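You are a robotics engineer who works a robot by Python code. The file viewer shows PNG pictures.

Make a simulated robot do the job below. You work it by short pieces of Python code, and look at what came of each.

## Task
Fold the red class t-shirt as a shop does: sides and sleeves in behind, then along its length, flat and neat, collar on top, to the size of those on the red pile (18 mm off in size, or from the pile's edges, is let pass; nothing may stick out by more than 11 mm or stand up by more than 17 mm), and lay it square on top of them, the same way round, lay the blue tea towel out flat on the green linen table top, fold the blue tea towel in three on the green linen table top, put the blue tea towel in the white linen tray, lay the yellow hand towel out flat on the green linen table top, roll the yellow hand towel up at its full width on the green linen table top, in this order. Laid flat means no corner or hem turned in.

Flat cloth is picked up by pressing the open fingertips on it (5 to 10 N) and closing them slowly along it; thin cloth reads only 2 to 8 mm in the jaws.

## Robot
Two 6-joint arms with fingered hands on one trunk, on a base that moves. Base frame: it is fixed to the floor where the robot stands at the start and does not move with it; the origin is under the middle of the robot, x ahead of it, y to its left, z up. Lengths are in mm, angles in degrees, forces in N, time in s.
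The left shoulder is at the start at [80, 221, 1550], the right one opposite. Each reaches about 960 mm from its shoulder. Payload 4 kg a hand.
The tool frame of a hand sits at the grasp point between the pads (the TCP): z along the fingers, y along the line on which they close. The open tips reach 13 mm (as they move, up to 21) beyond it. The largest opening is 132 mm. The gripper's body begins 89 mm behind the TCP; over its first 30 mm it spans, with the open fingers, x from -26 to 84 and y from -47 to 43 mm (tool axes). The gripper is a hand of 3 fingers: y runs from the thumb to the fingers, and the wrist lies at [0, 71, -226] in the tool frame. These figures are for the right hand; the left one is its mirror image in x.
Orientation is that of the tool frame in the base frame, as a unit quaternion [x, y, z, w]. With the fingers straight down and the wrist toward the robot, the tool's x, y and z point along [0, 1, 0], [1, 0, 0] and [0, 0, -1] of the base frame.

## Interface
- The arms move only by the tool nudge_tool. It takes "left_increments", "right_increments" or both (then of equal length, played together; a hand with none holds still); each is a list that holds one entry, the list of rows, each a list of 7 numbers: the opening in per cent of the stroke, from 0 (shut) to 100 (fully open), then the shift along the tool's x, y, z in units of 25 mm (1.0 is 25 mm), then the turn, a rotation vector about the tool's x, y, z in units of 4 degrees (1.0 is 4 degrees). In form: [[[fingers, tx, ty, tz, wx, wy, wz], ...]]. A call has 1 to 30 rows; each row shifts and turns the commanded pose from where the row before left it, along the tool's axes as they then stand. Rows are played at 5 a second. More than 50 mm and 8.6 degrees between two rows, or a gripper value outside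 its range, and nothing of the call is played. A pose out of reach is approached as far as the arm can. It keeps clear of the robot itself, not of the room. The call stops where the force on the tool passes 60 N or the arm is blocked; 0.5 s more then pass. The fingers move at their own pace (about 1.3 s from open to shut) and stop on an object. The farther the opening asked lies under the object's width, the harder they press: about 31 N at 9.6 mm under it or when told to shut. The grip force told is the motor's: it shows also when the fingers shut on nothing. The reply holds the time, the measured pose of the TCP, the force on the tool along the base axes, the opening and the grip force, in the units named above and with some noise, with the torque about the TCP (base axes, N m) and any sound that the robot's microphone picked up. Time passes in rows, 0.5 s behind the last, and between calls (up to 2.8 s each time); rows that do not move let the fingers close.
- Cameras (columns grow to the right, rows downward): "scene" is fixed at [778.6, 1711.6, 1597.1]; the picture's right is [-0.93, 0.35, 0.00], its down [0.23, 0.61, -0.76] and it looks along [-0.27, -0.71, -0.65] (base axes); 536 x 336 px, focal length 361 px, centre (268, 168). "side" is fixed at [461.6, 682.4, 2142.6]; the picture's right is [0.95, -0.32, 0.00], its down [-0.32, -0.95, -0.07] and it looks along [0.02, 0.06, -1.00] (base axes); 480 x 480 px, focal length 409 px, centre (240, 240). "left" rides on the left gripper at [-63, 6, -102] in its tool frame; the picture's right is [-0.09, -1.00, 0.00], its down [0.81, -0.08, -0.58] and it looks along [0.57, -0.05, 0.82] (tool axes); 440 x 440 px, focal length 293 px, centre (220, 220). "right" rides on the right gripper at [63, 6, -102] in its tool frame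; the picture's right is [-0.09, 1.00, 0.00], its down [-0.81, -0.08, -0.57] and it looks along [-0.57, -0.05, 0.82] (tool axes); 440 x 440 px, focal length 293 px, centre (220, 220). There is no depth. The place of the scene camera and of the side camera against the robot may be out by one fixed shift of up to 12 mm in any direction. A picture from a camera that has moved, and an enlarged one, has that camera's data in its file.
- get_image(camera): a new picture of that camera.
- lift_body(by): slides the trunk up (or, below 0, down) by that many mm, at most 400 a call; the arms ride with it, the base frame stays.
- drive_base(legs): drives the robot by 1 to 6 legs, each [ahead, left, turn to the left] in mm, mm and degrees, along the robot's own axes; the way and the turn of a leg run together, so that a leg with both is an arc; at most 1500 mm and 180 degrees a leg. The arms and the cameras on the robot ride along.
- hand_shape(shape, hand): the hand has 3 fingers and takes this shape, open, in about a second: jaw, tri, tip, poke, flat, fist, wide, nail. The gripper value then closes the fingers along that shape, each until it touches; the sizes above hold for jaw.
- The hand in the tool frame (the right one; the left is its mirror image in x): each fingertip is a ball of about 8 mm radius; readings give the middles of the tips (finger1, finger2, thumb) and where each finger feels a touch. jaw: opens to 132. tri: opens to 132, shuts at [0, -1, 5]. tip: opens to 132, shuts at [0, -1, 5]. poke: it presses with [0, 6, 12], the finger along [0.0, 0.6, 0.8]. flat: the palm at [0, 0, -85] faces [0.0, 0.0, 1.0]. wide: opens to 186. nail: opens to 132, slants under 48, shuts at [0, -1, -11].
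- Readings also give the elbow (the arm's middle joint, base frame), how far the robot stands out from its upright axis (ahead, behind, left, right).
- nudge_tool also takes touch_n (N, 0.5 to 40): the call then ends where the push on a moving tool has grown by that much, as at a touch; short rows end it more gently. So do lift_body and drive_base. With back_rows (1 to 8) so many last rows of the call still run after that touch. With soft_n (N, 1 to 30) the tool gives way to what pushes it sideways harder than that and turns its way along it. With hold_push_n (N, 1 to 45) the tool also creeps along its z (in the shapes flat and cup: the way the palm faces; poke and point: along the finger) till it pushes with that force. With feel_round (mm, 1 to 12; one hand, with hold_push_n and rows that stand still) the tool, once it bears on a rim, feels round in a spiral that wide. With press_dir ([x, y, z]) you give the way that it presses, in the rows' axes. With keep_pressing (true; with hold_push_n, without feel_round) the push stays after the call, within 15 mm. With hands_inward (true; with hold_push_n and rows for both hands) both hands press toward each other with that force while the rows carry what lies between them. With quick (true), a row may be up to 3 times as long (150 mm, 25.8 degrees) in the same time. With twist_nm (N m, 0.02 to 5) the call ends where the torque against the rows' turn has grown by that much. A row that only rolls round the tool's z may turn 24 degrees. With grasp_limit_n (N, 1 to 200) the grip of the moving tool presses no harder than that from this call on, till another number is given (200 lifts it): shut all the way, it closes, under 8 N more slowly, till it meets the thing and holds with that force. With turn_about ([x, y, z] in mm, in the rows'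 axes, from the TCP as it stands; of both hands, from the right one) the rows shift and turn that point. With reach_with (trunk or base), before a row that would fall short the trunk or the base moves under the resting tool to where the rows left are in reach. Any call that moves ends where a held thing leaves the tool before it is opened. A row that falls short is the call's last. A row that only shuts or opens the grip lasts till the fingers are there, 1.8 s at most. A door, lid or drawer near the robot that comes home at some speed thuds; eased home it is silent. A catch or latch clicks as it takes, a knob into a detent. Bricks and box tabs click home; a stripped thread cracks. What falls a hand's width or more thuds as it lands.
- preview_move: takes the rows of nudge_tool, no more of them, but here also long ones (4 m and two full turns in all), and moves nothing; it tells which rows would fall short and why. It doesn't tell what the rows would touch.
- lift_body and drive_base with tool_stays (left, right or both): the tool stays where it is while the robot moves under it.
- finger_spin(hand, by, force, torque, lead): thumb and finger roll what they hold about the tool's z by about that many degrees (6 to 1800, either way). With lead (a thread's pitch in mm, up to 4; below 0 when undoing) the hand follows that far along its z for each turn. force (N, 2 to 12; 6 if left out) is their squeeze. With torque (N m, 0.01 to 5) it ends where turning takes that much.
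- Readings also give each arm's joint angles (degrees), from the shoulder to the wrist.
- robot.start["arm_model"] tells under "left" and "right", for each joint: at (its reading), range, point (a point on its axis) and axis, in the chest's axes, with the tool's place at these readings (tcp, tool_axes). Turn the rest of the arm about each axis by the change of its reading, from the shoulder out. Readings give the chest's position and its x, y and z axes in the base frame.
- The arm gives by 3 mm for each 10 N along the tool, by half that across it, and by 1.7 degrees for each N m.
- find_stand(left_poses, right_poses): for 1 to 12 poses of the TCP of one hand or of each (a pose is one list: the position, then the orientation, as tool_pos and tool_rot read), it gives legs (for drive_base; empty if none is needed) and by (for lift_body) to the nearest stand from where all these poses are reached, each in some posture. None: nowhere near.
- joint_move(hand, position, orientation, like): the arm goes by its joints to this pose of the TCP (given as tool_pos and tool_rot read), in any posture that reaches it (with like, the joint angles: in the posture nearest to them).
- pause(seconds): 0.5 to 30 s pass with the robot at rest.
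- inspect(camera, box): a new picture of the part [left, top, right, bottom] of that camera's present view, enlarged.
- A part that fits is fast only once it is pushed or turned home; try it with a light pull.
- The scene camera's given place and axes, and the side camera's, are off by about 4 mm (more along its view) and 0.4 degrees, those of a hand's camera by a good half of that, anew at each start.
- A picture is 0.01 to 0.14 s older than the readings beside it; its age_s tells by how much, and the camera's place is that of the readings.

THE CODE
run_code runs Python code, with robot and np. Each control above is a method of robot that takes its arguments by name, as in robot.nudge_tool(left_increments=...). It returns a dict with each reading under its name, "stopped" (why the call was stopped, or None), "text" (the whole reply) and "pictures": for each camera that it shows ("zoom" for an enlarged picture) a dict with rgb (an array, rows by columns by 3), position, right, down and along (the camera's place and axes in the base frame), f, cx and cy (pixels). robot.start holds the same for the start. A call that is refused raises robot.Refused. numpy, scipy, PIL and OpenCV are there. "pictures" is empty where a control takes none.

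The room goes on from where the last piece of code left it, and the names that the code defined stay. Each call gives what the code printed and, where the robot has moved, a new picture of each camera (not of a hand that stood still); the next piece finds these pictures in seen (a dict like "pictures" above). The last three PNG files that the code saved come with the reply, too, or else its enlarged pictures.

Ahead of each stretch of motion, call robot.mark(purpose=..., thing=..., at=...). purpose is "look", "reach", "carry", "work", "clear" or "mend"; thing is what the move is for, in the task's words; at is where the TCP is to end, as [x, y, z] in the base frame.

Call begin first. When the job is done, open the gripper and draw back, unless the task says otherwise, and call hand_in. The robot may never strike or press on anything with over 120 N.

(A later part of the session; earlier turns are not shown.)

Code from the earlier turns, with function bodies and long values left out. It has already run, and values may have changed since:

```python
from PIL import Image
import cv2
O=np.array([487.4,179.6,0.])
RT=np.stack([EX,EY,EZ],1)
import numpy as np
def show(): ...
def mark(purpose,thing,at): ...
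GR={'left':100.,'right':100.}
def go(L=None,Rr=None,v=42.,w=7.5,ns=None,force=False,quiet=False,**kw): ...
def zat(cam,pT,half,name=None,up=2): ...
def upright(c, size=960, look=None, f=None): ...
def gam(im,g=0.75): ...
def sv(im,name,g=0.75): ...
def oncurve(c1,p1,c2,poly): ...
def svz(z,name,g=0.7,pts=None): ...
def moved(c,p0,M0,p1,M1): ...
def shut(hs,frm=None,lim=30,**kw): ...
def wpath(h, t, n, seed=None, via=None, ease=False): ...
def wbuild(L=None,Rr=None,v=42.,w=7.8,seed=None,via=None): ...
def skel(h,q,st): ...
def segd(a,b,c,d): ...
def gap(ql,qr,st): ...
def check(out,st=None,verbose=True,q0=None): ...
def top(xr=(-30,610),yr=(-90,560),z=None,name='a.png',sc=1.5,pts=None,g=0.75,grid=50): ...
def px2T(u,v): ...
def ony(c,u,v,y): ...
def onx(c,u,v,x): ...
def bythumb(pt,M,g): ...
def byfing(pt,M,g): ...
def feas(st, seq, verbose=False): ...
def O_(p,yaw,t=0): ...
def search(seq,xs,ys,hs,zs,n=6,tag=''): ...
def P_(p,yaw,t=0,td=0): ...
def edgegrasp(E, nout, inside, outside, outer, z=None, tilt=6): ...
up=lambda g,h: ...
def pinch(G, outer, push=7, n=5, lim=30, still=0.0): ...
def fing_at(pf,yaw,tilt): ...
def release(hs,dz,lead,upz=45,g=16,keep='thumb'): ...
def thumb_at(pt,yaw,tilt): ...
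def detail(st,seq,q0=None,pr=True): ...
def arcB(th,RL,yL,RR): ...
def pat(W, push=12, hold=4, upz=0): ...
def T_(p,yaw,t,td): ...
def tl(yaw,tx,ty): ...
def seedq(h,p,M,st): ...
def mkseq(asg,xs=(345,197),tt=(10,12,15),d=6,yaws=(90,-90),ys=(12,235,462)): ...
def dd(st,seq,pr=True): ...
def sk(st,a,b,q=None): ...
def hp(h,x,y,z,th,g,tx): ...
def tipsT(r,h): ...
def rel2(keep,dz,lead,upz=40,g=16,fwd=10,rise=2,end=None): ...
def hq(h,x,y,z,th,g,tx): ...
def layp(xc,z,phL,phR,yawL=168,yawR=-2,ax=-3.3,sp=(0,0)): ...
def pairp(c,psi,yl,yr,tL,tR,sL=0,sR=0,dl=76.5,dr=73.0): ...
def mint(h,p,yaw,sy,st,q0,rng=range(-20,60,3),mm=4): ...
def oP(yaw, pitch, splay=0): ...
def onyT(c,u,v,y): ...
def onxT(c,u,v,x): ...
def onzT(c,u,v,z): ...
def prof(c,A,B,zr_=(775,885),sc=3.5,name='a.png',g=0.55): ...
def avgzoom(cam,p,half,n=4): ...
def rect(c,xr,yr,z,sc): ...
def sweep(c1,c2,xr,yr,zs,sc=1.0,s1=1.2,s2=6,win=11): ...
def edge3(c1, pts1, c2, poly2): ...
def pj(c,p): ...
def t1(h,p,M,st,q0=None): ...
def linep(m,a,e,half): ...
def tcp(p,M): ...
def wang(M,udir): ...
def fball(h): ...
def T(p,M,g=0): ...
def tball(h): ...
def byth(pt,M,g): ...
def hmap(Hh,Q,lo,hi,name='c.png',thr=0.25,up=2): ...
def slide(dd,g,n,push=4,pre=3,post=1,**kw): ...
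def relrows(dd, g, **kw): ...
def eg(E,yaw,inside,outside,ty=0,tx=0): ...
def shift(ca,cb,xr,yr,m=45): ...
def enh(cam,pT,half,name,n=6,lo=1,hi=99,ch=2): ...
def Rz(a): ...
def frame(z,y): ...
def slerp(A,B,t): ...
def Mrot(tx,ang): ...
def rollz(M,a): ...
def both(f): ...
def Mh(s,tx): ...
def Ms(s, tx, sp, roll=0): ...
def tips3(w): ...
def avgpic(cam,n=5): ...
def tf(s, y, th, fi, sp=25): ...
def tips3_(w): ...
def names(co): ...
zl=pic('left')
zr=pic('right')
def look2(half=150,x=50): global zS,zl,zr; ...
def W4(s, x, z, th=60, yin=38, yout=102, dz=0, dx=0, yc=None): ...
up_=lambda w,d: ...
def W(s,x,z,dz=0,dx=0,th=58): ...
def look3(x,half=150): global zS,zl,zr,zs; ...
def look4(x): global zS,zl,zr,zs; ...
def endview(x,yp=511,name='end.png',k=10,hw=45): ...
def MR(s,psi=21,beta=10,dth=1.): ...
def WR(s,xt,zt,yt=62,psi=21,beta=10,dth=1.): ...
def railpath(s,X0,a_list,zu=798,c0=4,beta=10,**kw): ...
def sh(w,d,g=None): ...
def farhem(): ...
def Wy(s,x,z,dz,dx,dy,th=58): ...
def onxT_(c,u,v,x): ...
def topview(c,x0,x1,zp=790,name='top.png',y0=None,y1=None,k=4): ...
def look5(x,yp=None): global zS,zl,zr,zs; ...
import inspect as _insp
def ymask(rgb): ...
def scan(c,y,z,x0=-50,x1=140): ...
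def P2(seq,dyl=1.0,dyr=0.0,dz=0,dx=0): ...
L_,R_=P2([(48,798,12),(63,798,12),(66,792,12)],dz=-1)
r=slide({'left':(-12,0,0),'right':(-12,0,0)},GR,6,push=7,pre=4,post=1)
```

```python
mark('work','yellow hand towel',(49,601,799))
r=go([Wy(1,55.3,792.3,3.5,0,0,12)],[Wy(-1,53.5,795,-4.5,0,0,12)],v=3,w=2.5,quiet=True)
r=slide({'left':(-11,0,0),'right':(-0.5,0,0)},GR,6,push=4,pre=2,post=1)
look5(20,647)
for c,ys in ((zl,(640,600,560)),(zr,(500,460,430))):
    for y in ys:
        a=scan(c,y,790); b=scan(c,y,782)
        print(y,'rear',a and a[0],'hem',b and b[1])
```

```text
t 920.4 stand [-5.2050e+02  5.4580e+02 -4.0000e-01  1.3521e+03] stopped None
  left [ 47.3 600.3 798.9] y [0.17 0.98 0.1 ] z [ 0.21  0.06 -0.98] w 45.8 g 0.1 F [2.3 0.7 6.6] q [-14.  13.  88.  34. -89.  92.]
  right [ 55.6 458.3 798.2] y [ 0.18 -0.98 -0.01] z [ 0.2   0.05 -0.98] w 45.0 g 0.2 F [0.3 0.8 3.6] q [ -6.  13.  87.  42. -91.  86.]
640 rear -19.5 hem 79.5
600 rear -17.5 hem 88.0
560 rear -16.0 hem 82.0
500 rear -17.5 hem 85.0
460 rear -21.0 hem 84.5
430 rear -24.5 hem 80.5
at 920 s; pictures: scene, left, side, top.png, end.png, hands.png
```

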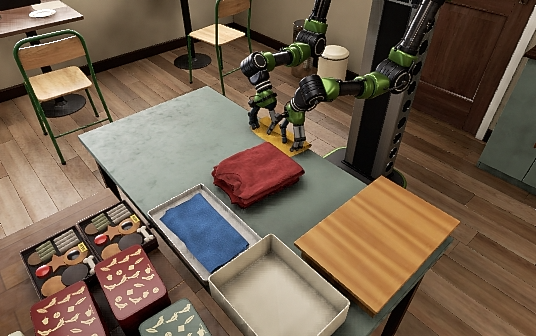

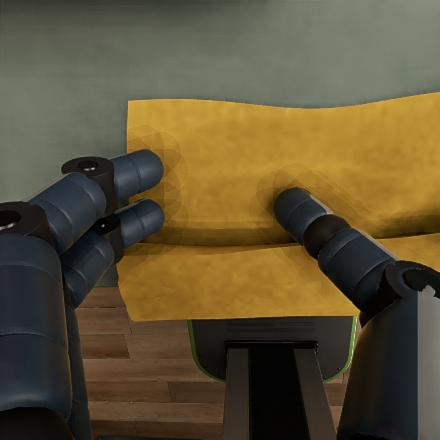

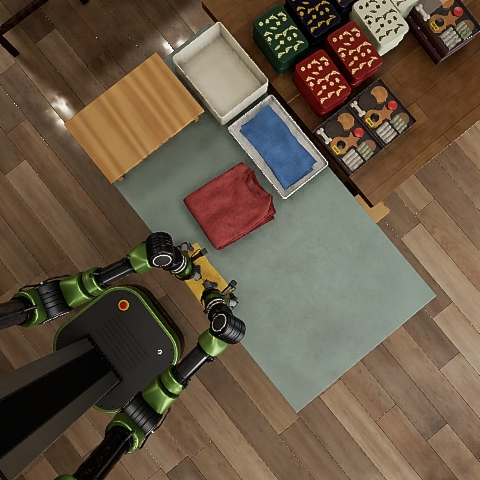

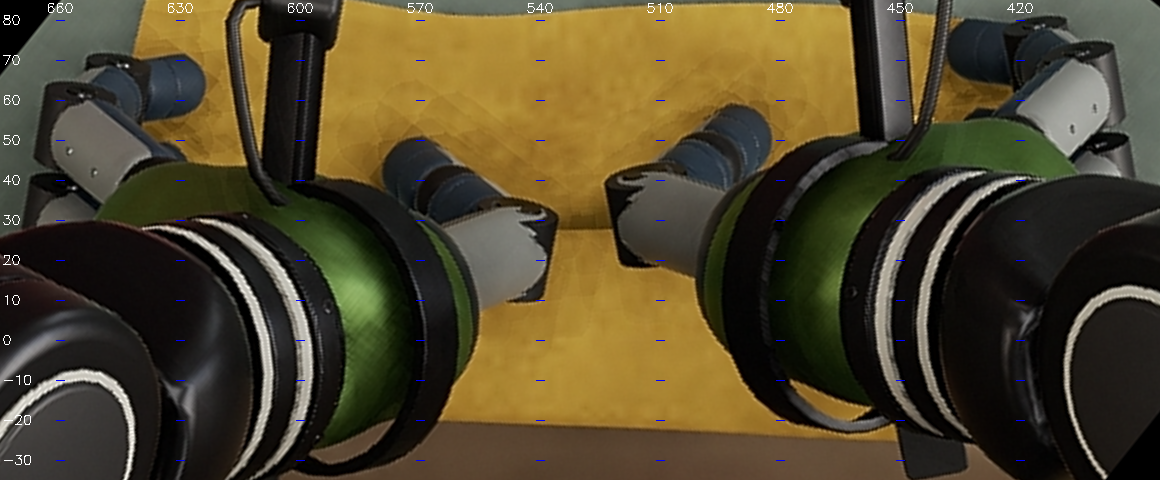

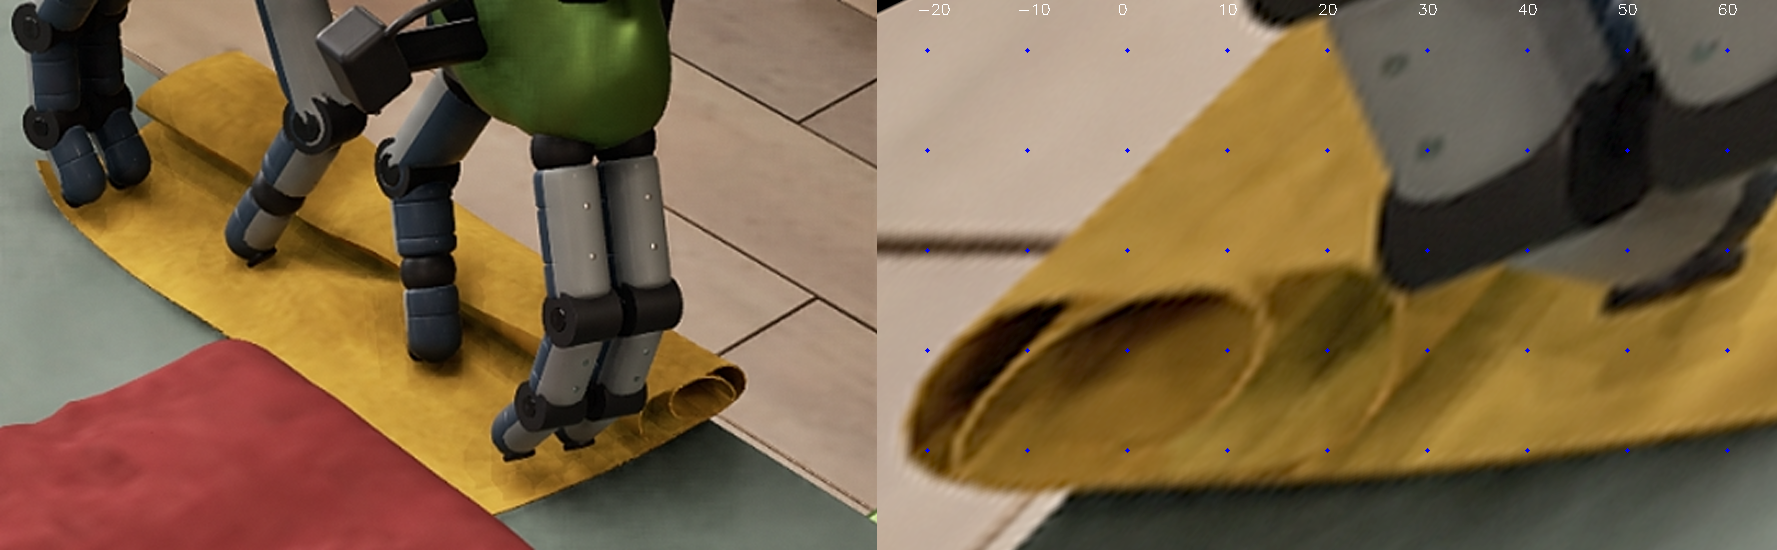

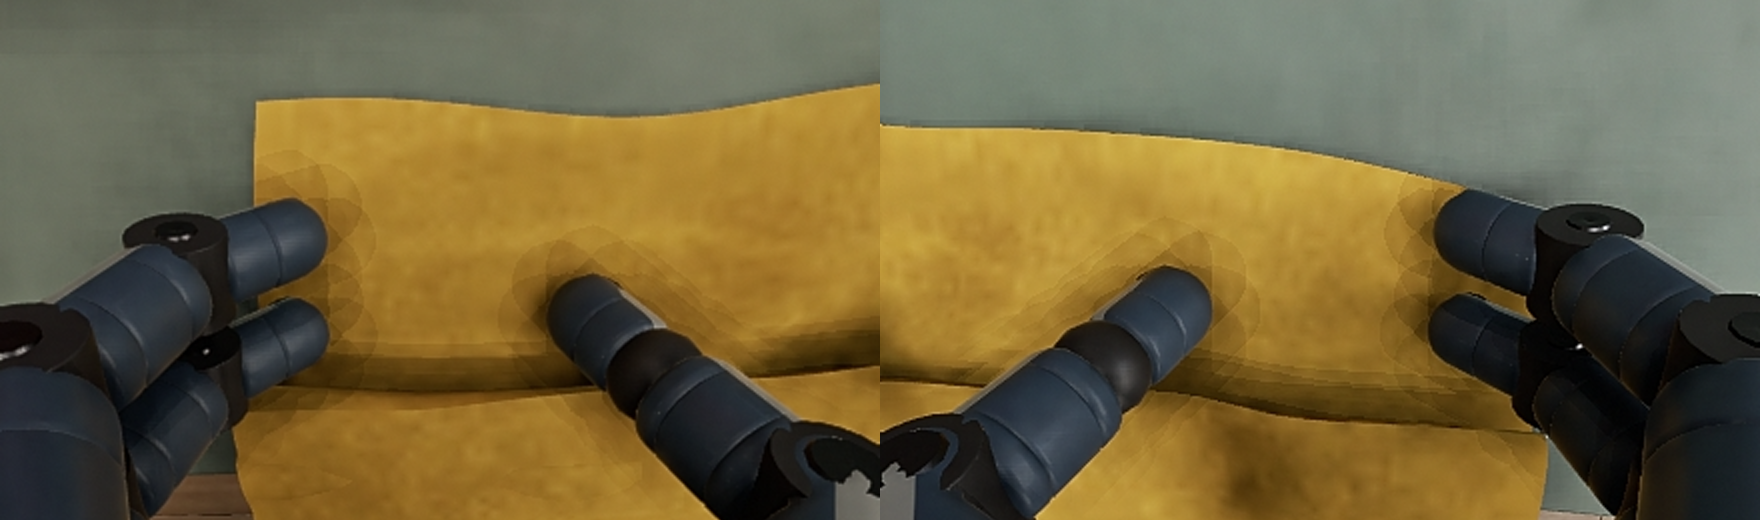

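```python
mark('reach','yellow hand towel',(-16,602,786))
Ls=[Wy(1,48,802,0,0,0,14),Wy(1,42,818,0,0,0,25),Wy(1,-30,818,0,0,0,50),Wy(1,-47,792,0,0,0,66),Wy(1,-39,775.5,0,0,0,78)]
Rs=[Wy(-1,55,802,0,0,-1,14),Wy(-1,42,818,0,0,-1,25),Wy(-1,-30,818,0,0,-1,50),Wy(-1,-48,792,0,0,-1,66),Wy(-1,-41,775,0,0,-1,78)]
r=go(Ls,Rs,v=22,w=7,quiet=True)
for h in ('left','right'): print(h, tipsT(r,h))
look5(10,647)
```

```text
left [array([-35.4, 629.5, 796. ]), array([-38.3, 635. , 772.7]), array([-40.3, 571. , 772.1])]
right [array([-36. , 428.6, 796.3]), array([-40.4, 425.5, 773.6]), array([-40.9, 488.4, 772.7])]
at 924 s; pictures: scene, right, left, side, top.png, end.png, hands.png
```

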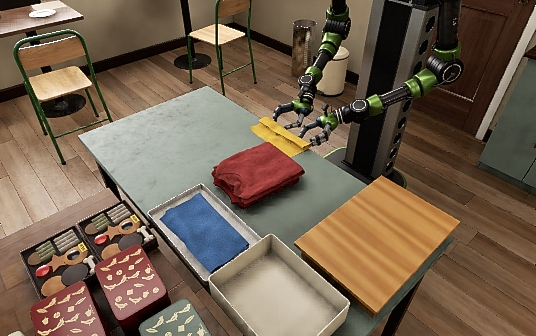

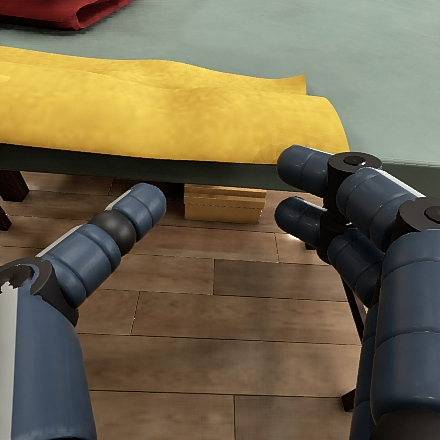

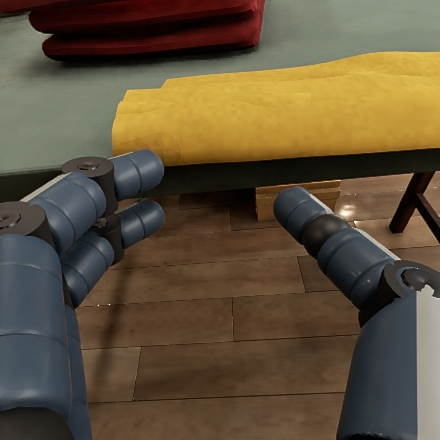

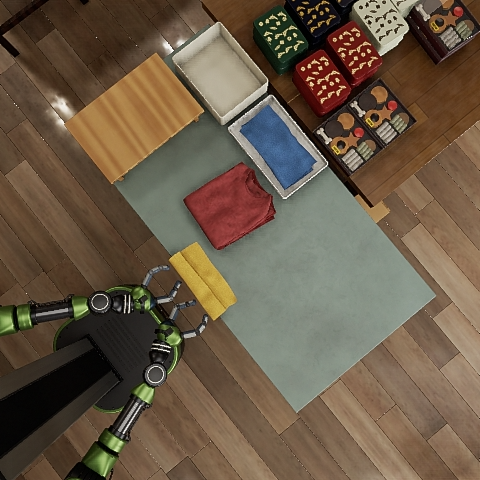

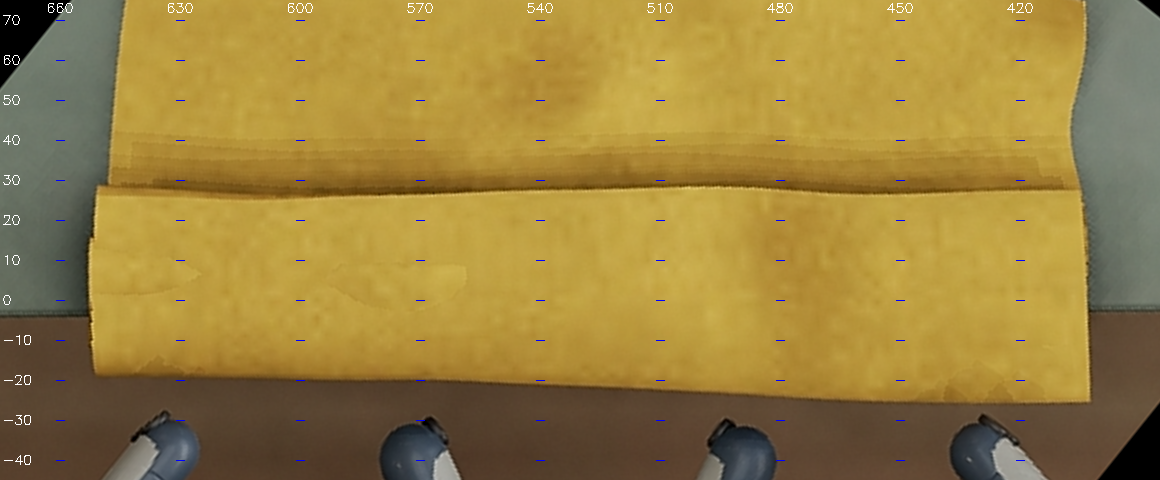

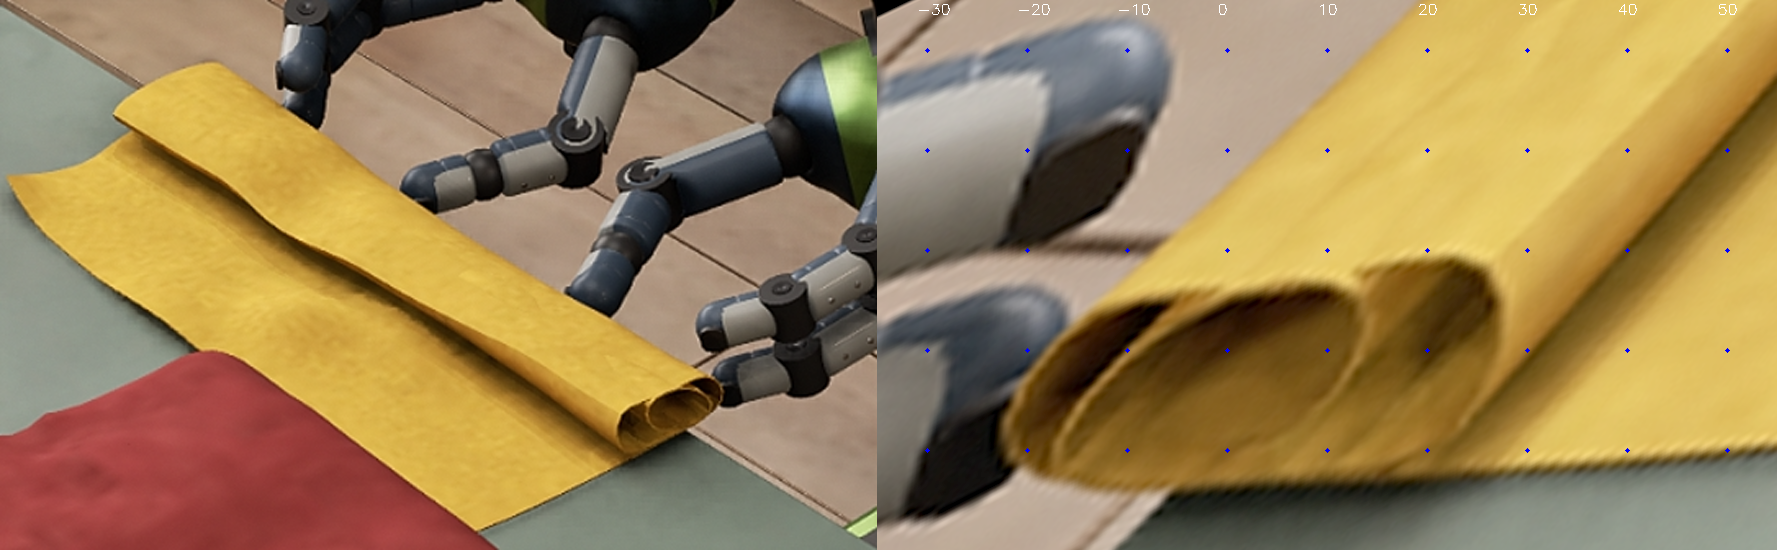

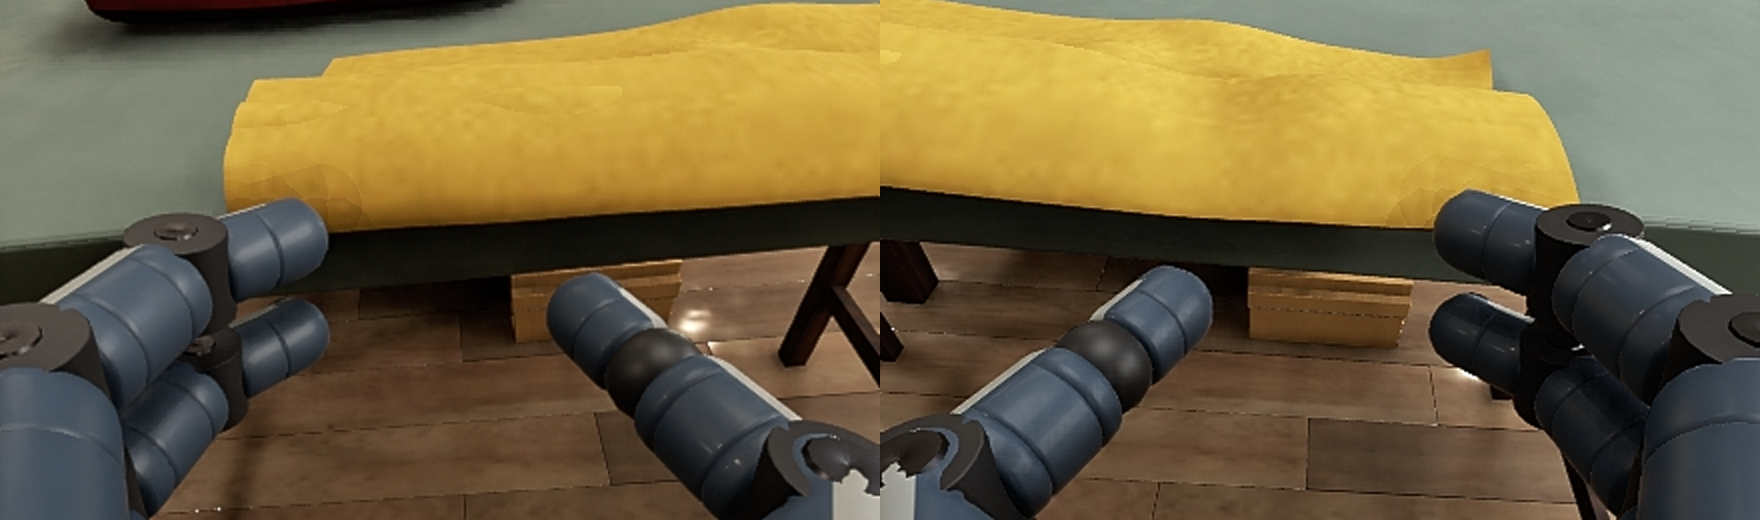

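```python
mark('work','yellow hand towel',(2,602,816))
seq=[(-26,775,79),(-14,775.5,79),(-12.3,783.5,79),(-9.8,792,78),(-4,800,75),(4,806,72)]
L_,R_=P2(seq,dyl=0,dyr=-1.5)
r=go(L_,R_,v=5,w=3,quiet=True)
for h in ('left','right'): print(h, tipsT(r,h))
show()
look5(25,649)
```

```text
left [array([ 10.5, 628.6, 828.1]), array([  5.2, 633.9, 805.1]), array([  3.3, 569.8, 805.5])]
right [array([ 10.9, 425.1, 827.6]), array([  4.3, 422.1, 805.4]), array([  4.7, 485. , 804.7])]
t 927.2 stand [-5.2050e+02  5.4580e+02 -4.0000e-01  1.3513e+03] stopped None
  left [  1.1 600.8 812.5] y [0.05 0.98 0.18] z [ 0.95  0.01 -0.31] w 45.1 g 0.0 F [-0.1 -0.4  0.7] q [-24. -18. 100.  53. -21.  36.]
  right [  1.8 453.8 812.4] y [ 0.04 -0.98  0.18] z [ 0.95 -0.02 -0.31] w 46.1 g 0.1 F [ 0.4 -0.1 -0.1] q [-15. -20. 101.  63. -28.  24.]
at 927 s; pictures: scene, right, left, side, top.png, end.png, hands.png
```

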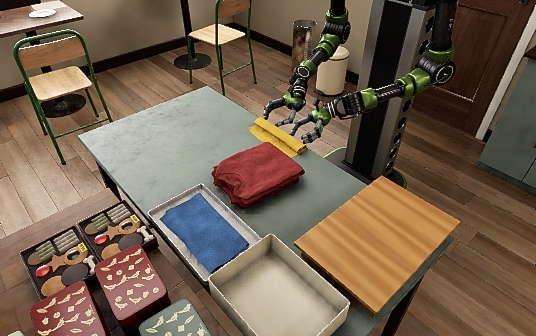

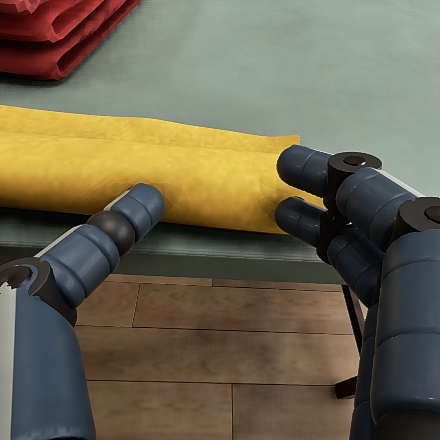

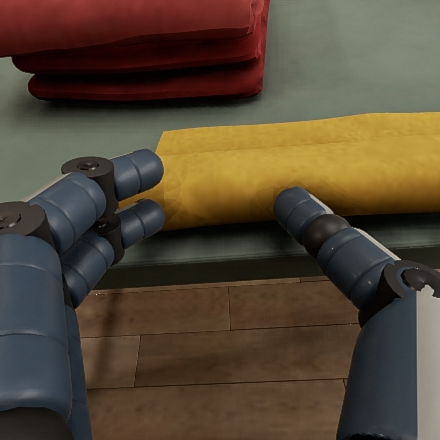

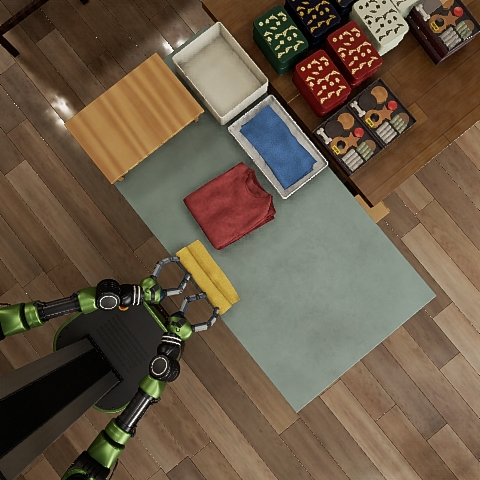

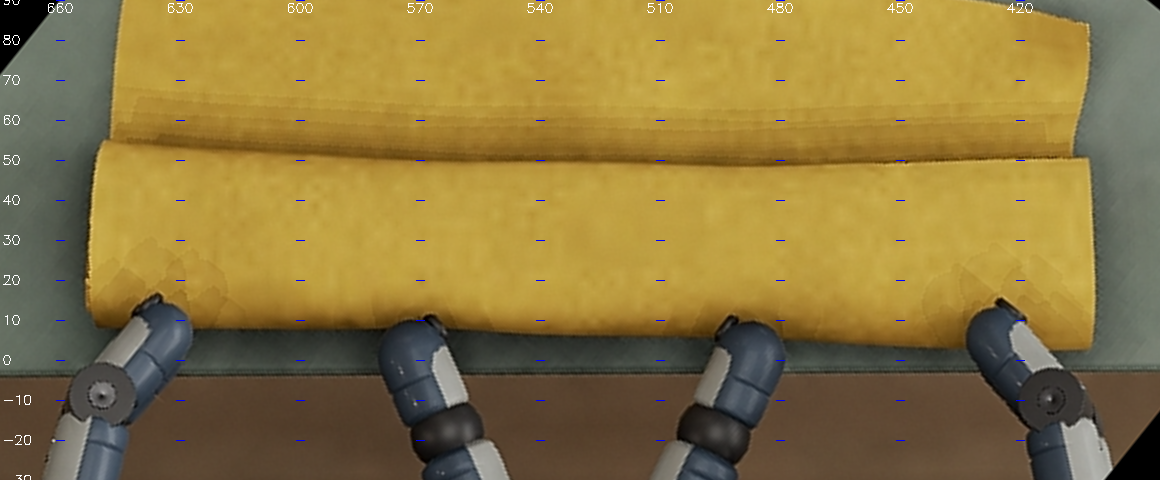

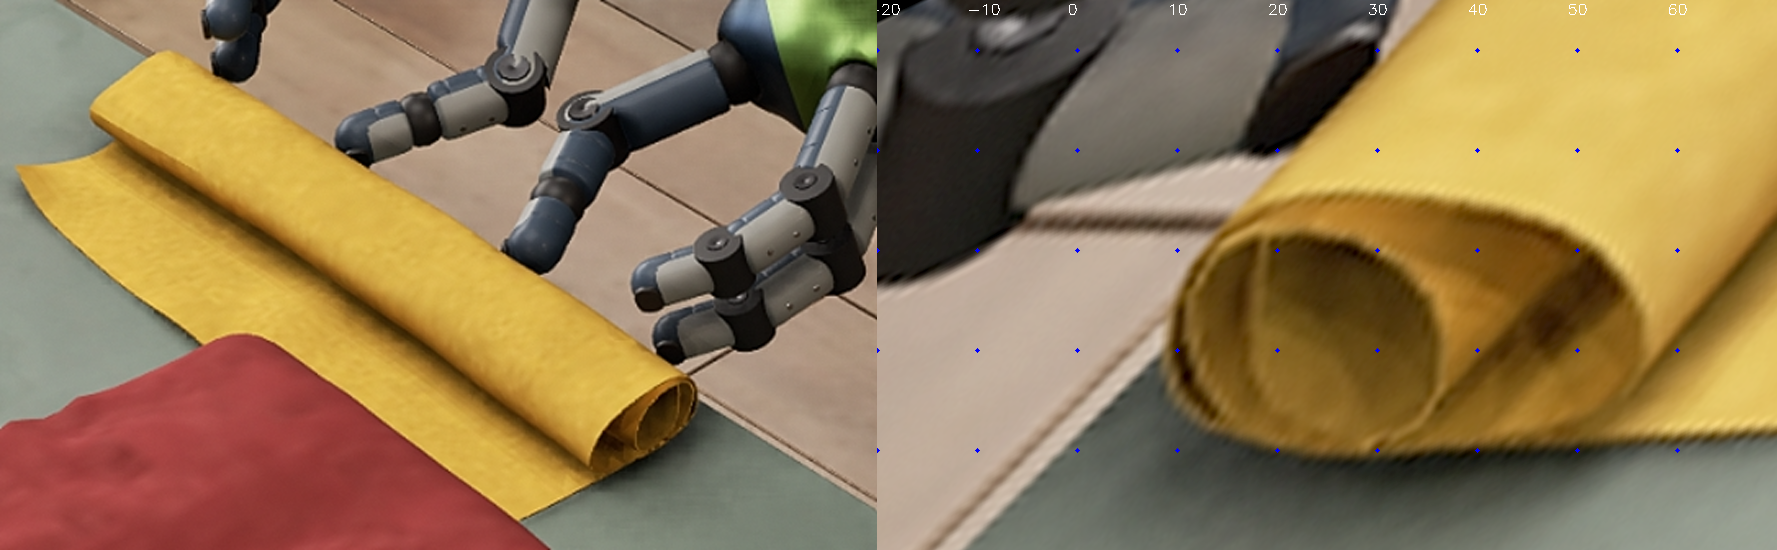

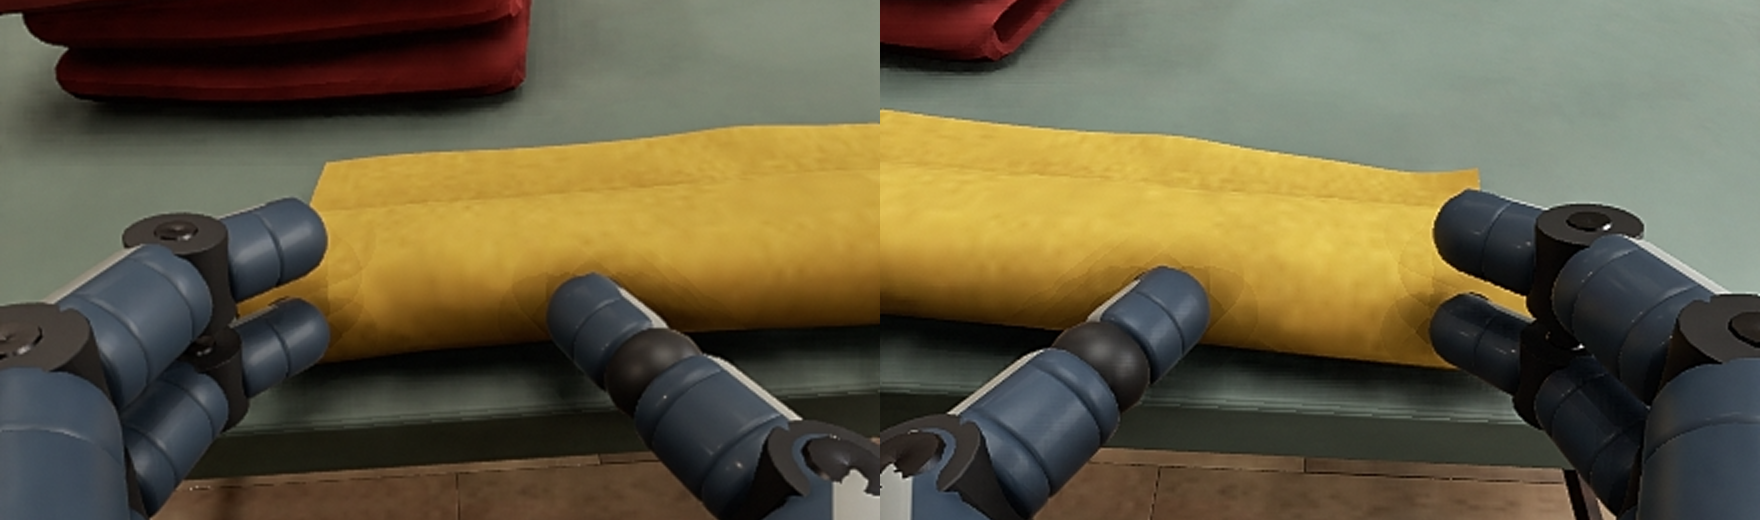

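```python
mark('work','yellow hand towel',(30,602,818))
seq=[(12,808,69),(22,809,65),(32,809,62)]
L_,R_=P2(seq,dyl=0,dyr=-1.0)
r=go(L_,R_,v=5,w=3,quiet=True)
for h in ('left','right'): print(h, tipsT(r,h))
show()
look5(45,649)
```

```text
left [array([ 43.2, 625.7, 830.7]), array([ 34. , 631.1, 809. ]), array([ 32.5, 567. , 809.4])]
right [array([ 43.6, 430.3, 830.7]), array([ 33.3, 427.3, 810. ]), array([ 33. , 490.2, 809.4])]
t 929.5 stand [-5.2050e+02  5.4580e+02 -4.0000e-01  1.3513e+03] stopped None
  left [ 31.4 598.  816.8] y [0.07 0.98 0.18] z [ 0.88  0.02 -0.47] w 45.0 g 0.0 F [-0.1  0.3 -1.5] q [-20. -13. 102.  38. -36.  57.]
  right [ 31.8 459.  817.4] y [ 0.08 -0.98  0.17] z [ 0.88 -0.01 -0.47] w 46.1 g 0.1 F [-0.3  0.5  0.3] q [-14. -14. 103.  45. -40.  47.]
at 930 s; pictures: scene, right, left, side, top.png, end.png, hands.png
```

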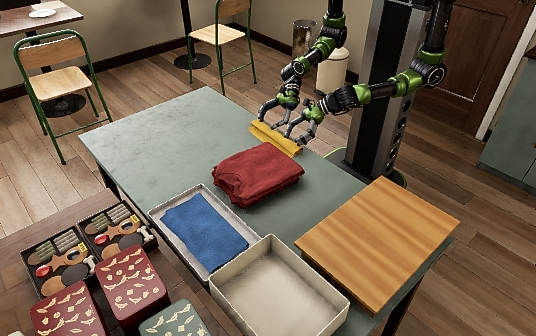

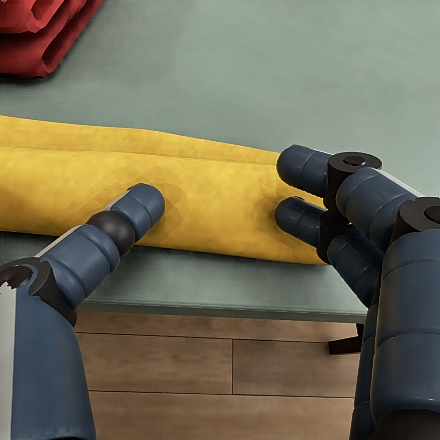

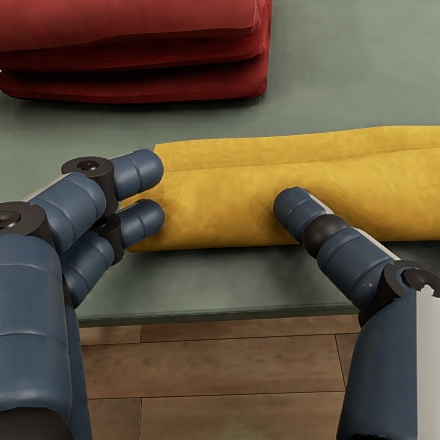

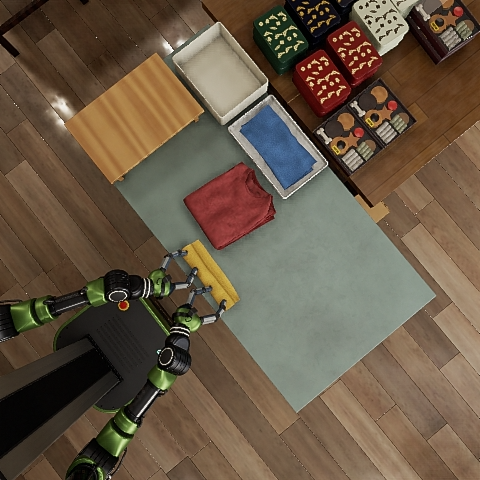

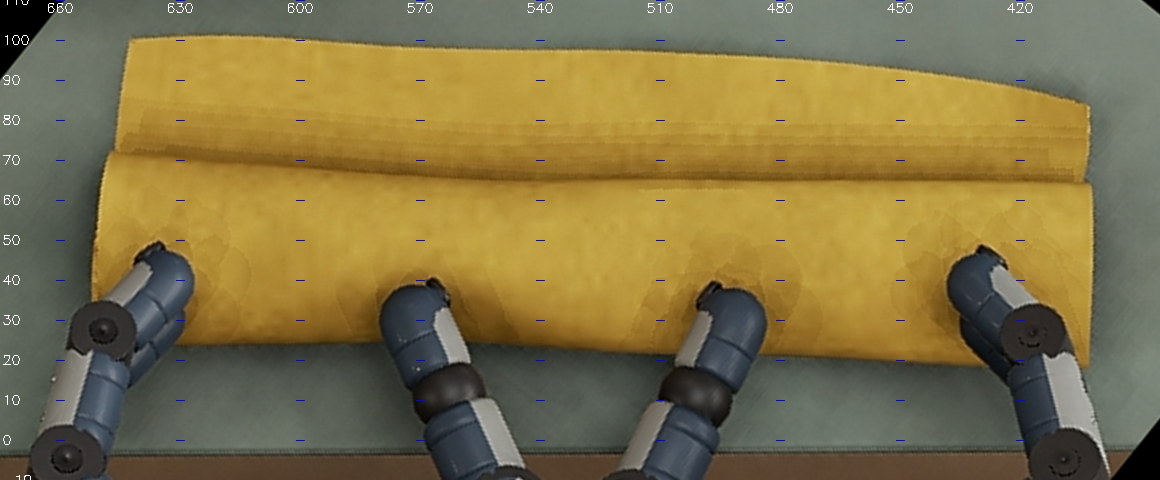

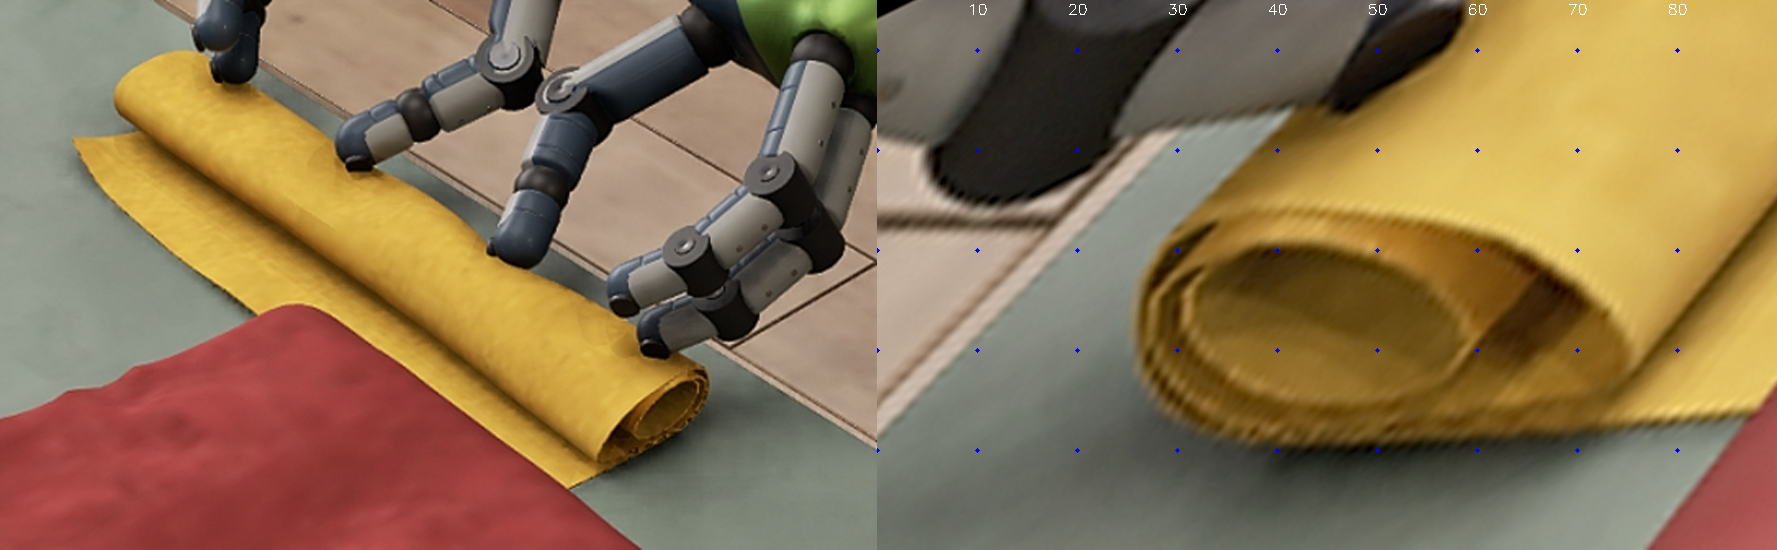

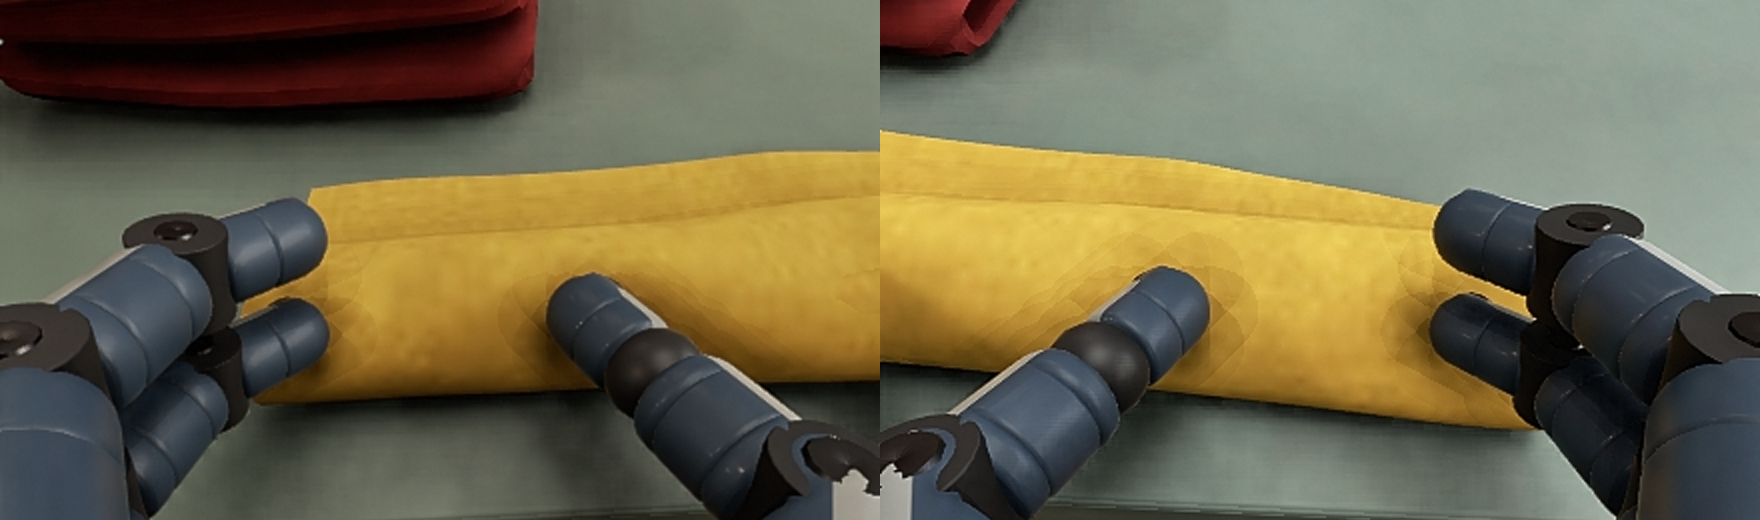

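```python
mark('work','yellow hand towel',(65,601,817))
seq=[(45,809,60),(56,809,59),(67,809,58)]
L_,R_=P2(seq,dyl=1,dyr=-1.5)
r=go(L_,R_,v=5,w=3,quiet=True)
for h in ('left','right'): print(h, tipsT(r,h))
show()
look5(60,649)
```

```text
left [array([ 78.3, 631.1, 829.5]), array([ 67.6, 636.4, 808.5]), array([ 66. , 572.4, 809. ])]
right [array([ 77. , 426.6, 827.5]), array([ 65.2, 423.6, 807.6]), array([ 65.4, 486.5, 806.7])]
t 931.9 stand [-5.2050e+02  5.4580e+02 -4.0000e-01  1.3513e+03] stopped None
  left [ 65.5 603.3 816.5] y [0.09 0.98 0.17] z [ 0.85  0.02 -0.53] w 45.0 g 0.0 F [ 0.6 -0.4 -0.2] q [-17.  -7.  99.  37. -43.  59.]
  right [ 64.5 455.4 814.9] y [ 0.08 -0.98  0.17] z [ 0.85 -0.02 -0.53] w 46.1 g 0.1 F [-0.3  0.   0.8] q [-12.  -8. 100.  42. -46.  52.]
at 932 s; pictures: scene, right, left, side, top.png, end.png, hands.png
```

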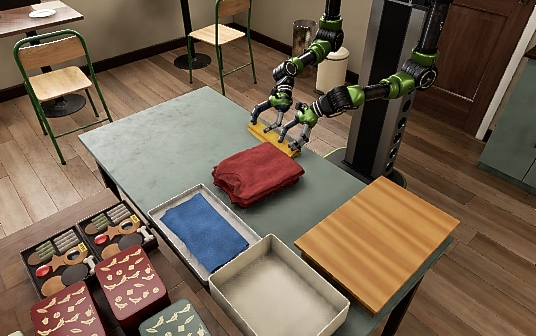

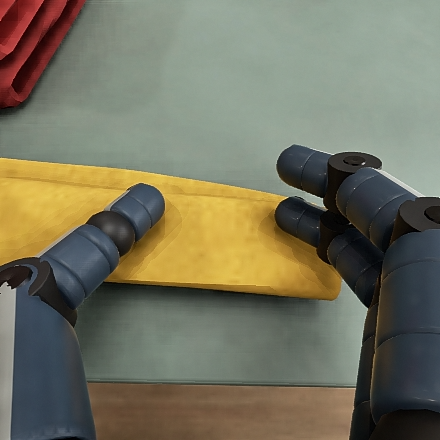

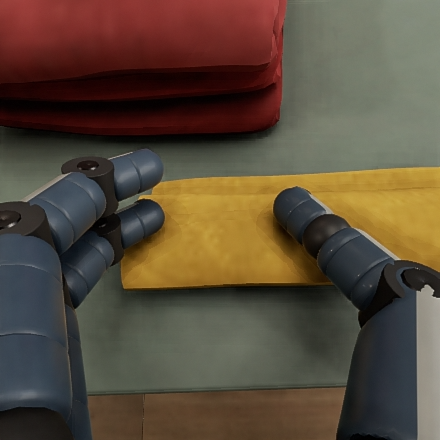

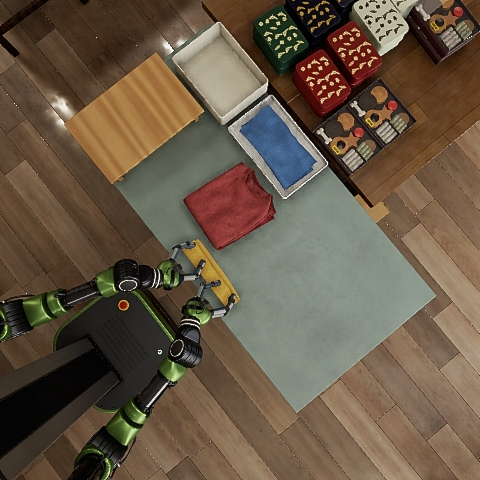

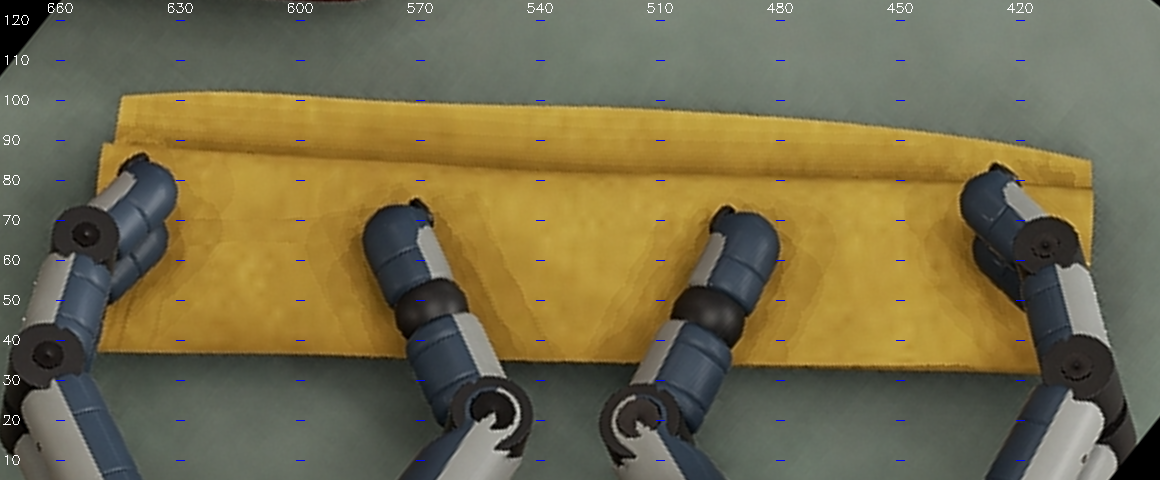

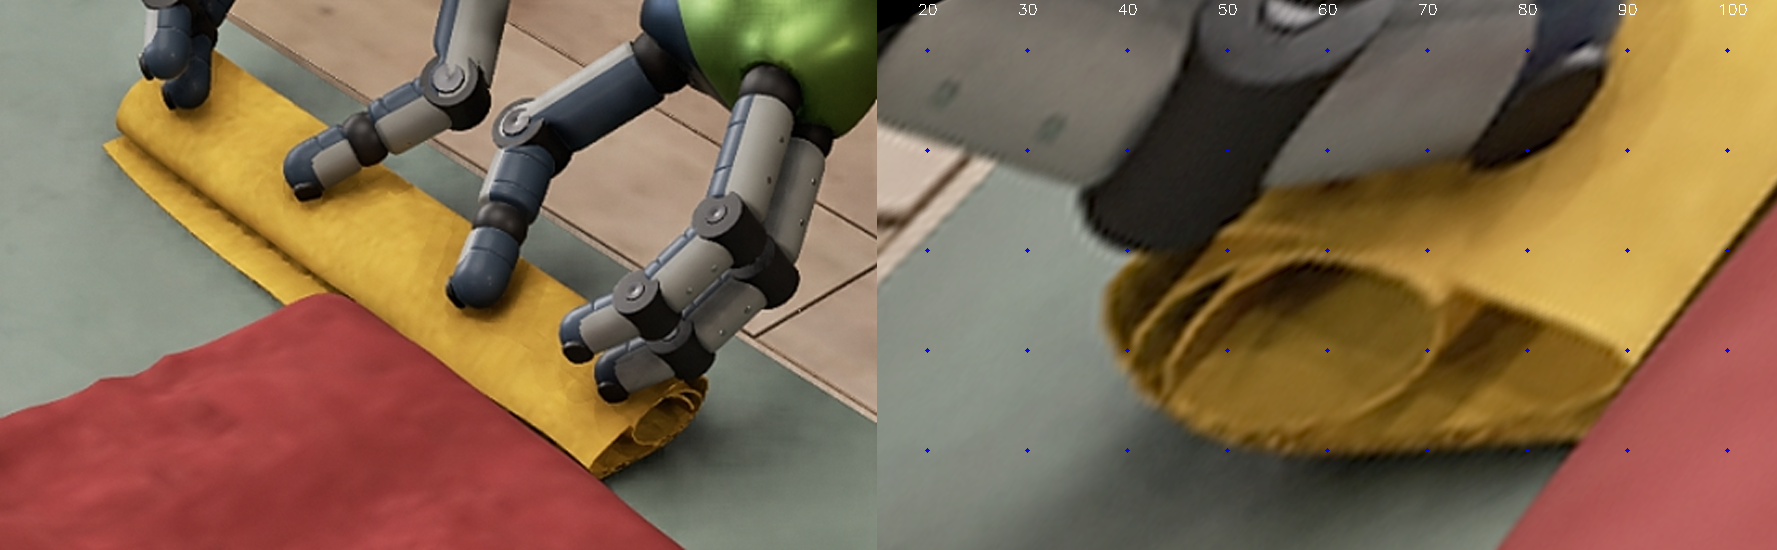

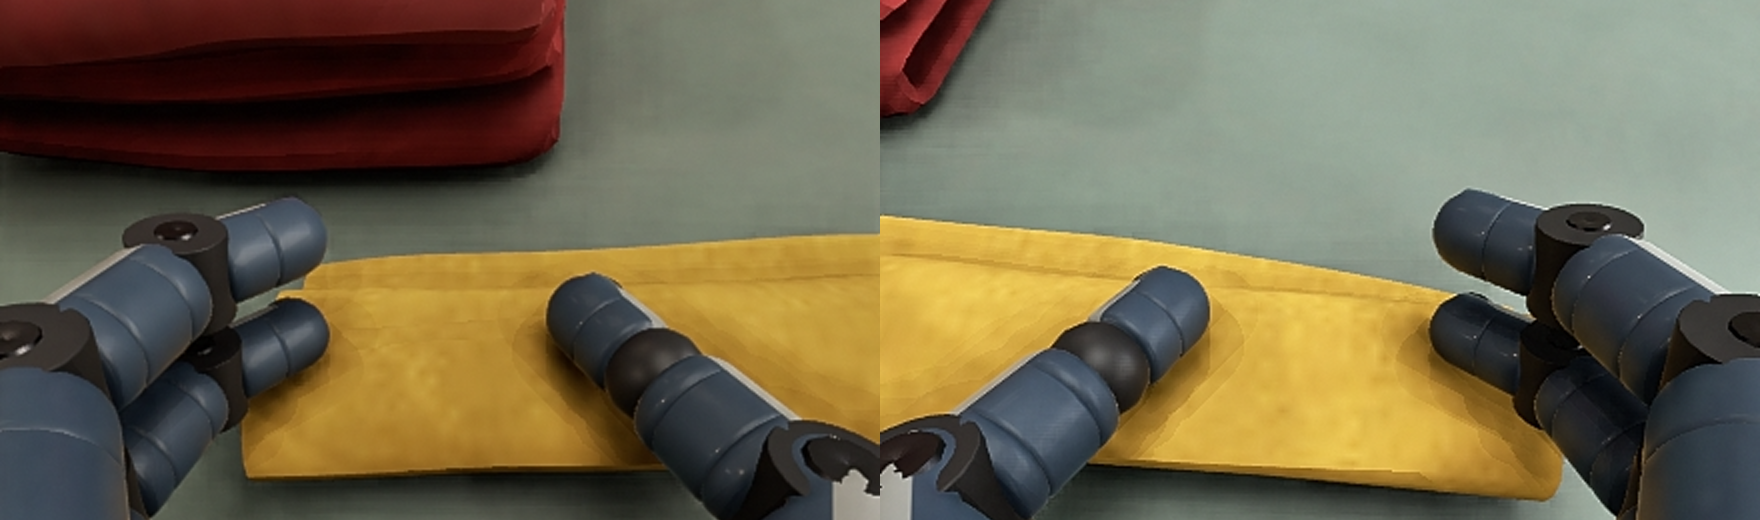

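```python
mark('work','yellow hand towel',(28,601,813))
seq=[(65,819,58),(36,820,60),(24,813,62)]
L_,R_=P2(seq,dyl=0.5,dyr=-1.5)
r=go(L_,R_,v=11,w=3,quiet=True)
for h in ('left','right'): print(h, tipsT(r,h))
look5(60,649)
```

```text
left [array([ 36.1, 630. , 833.1]), array([ 27. , 635.3, 811.3]), array([ 25.5, 571.2, 812. ])]
right [array([ 34.3, 427.8, 834.4]), array([ 23.8, 424.7, 813.8]), array([ 23.4, 487.6, 812.9])]
at 934 s; pictures: scene, right, left, side, top.png, end.png, hands.png
```

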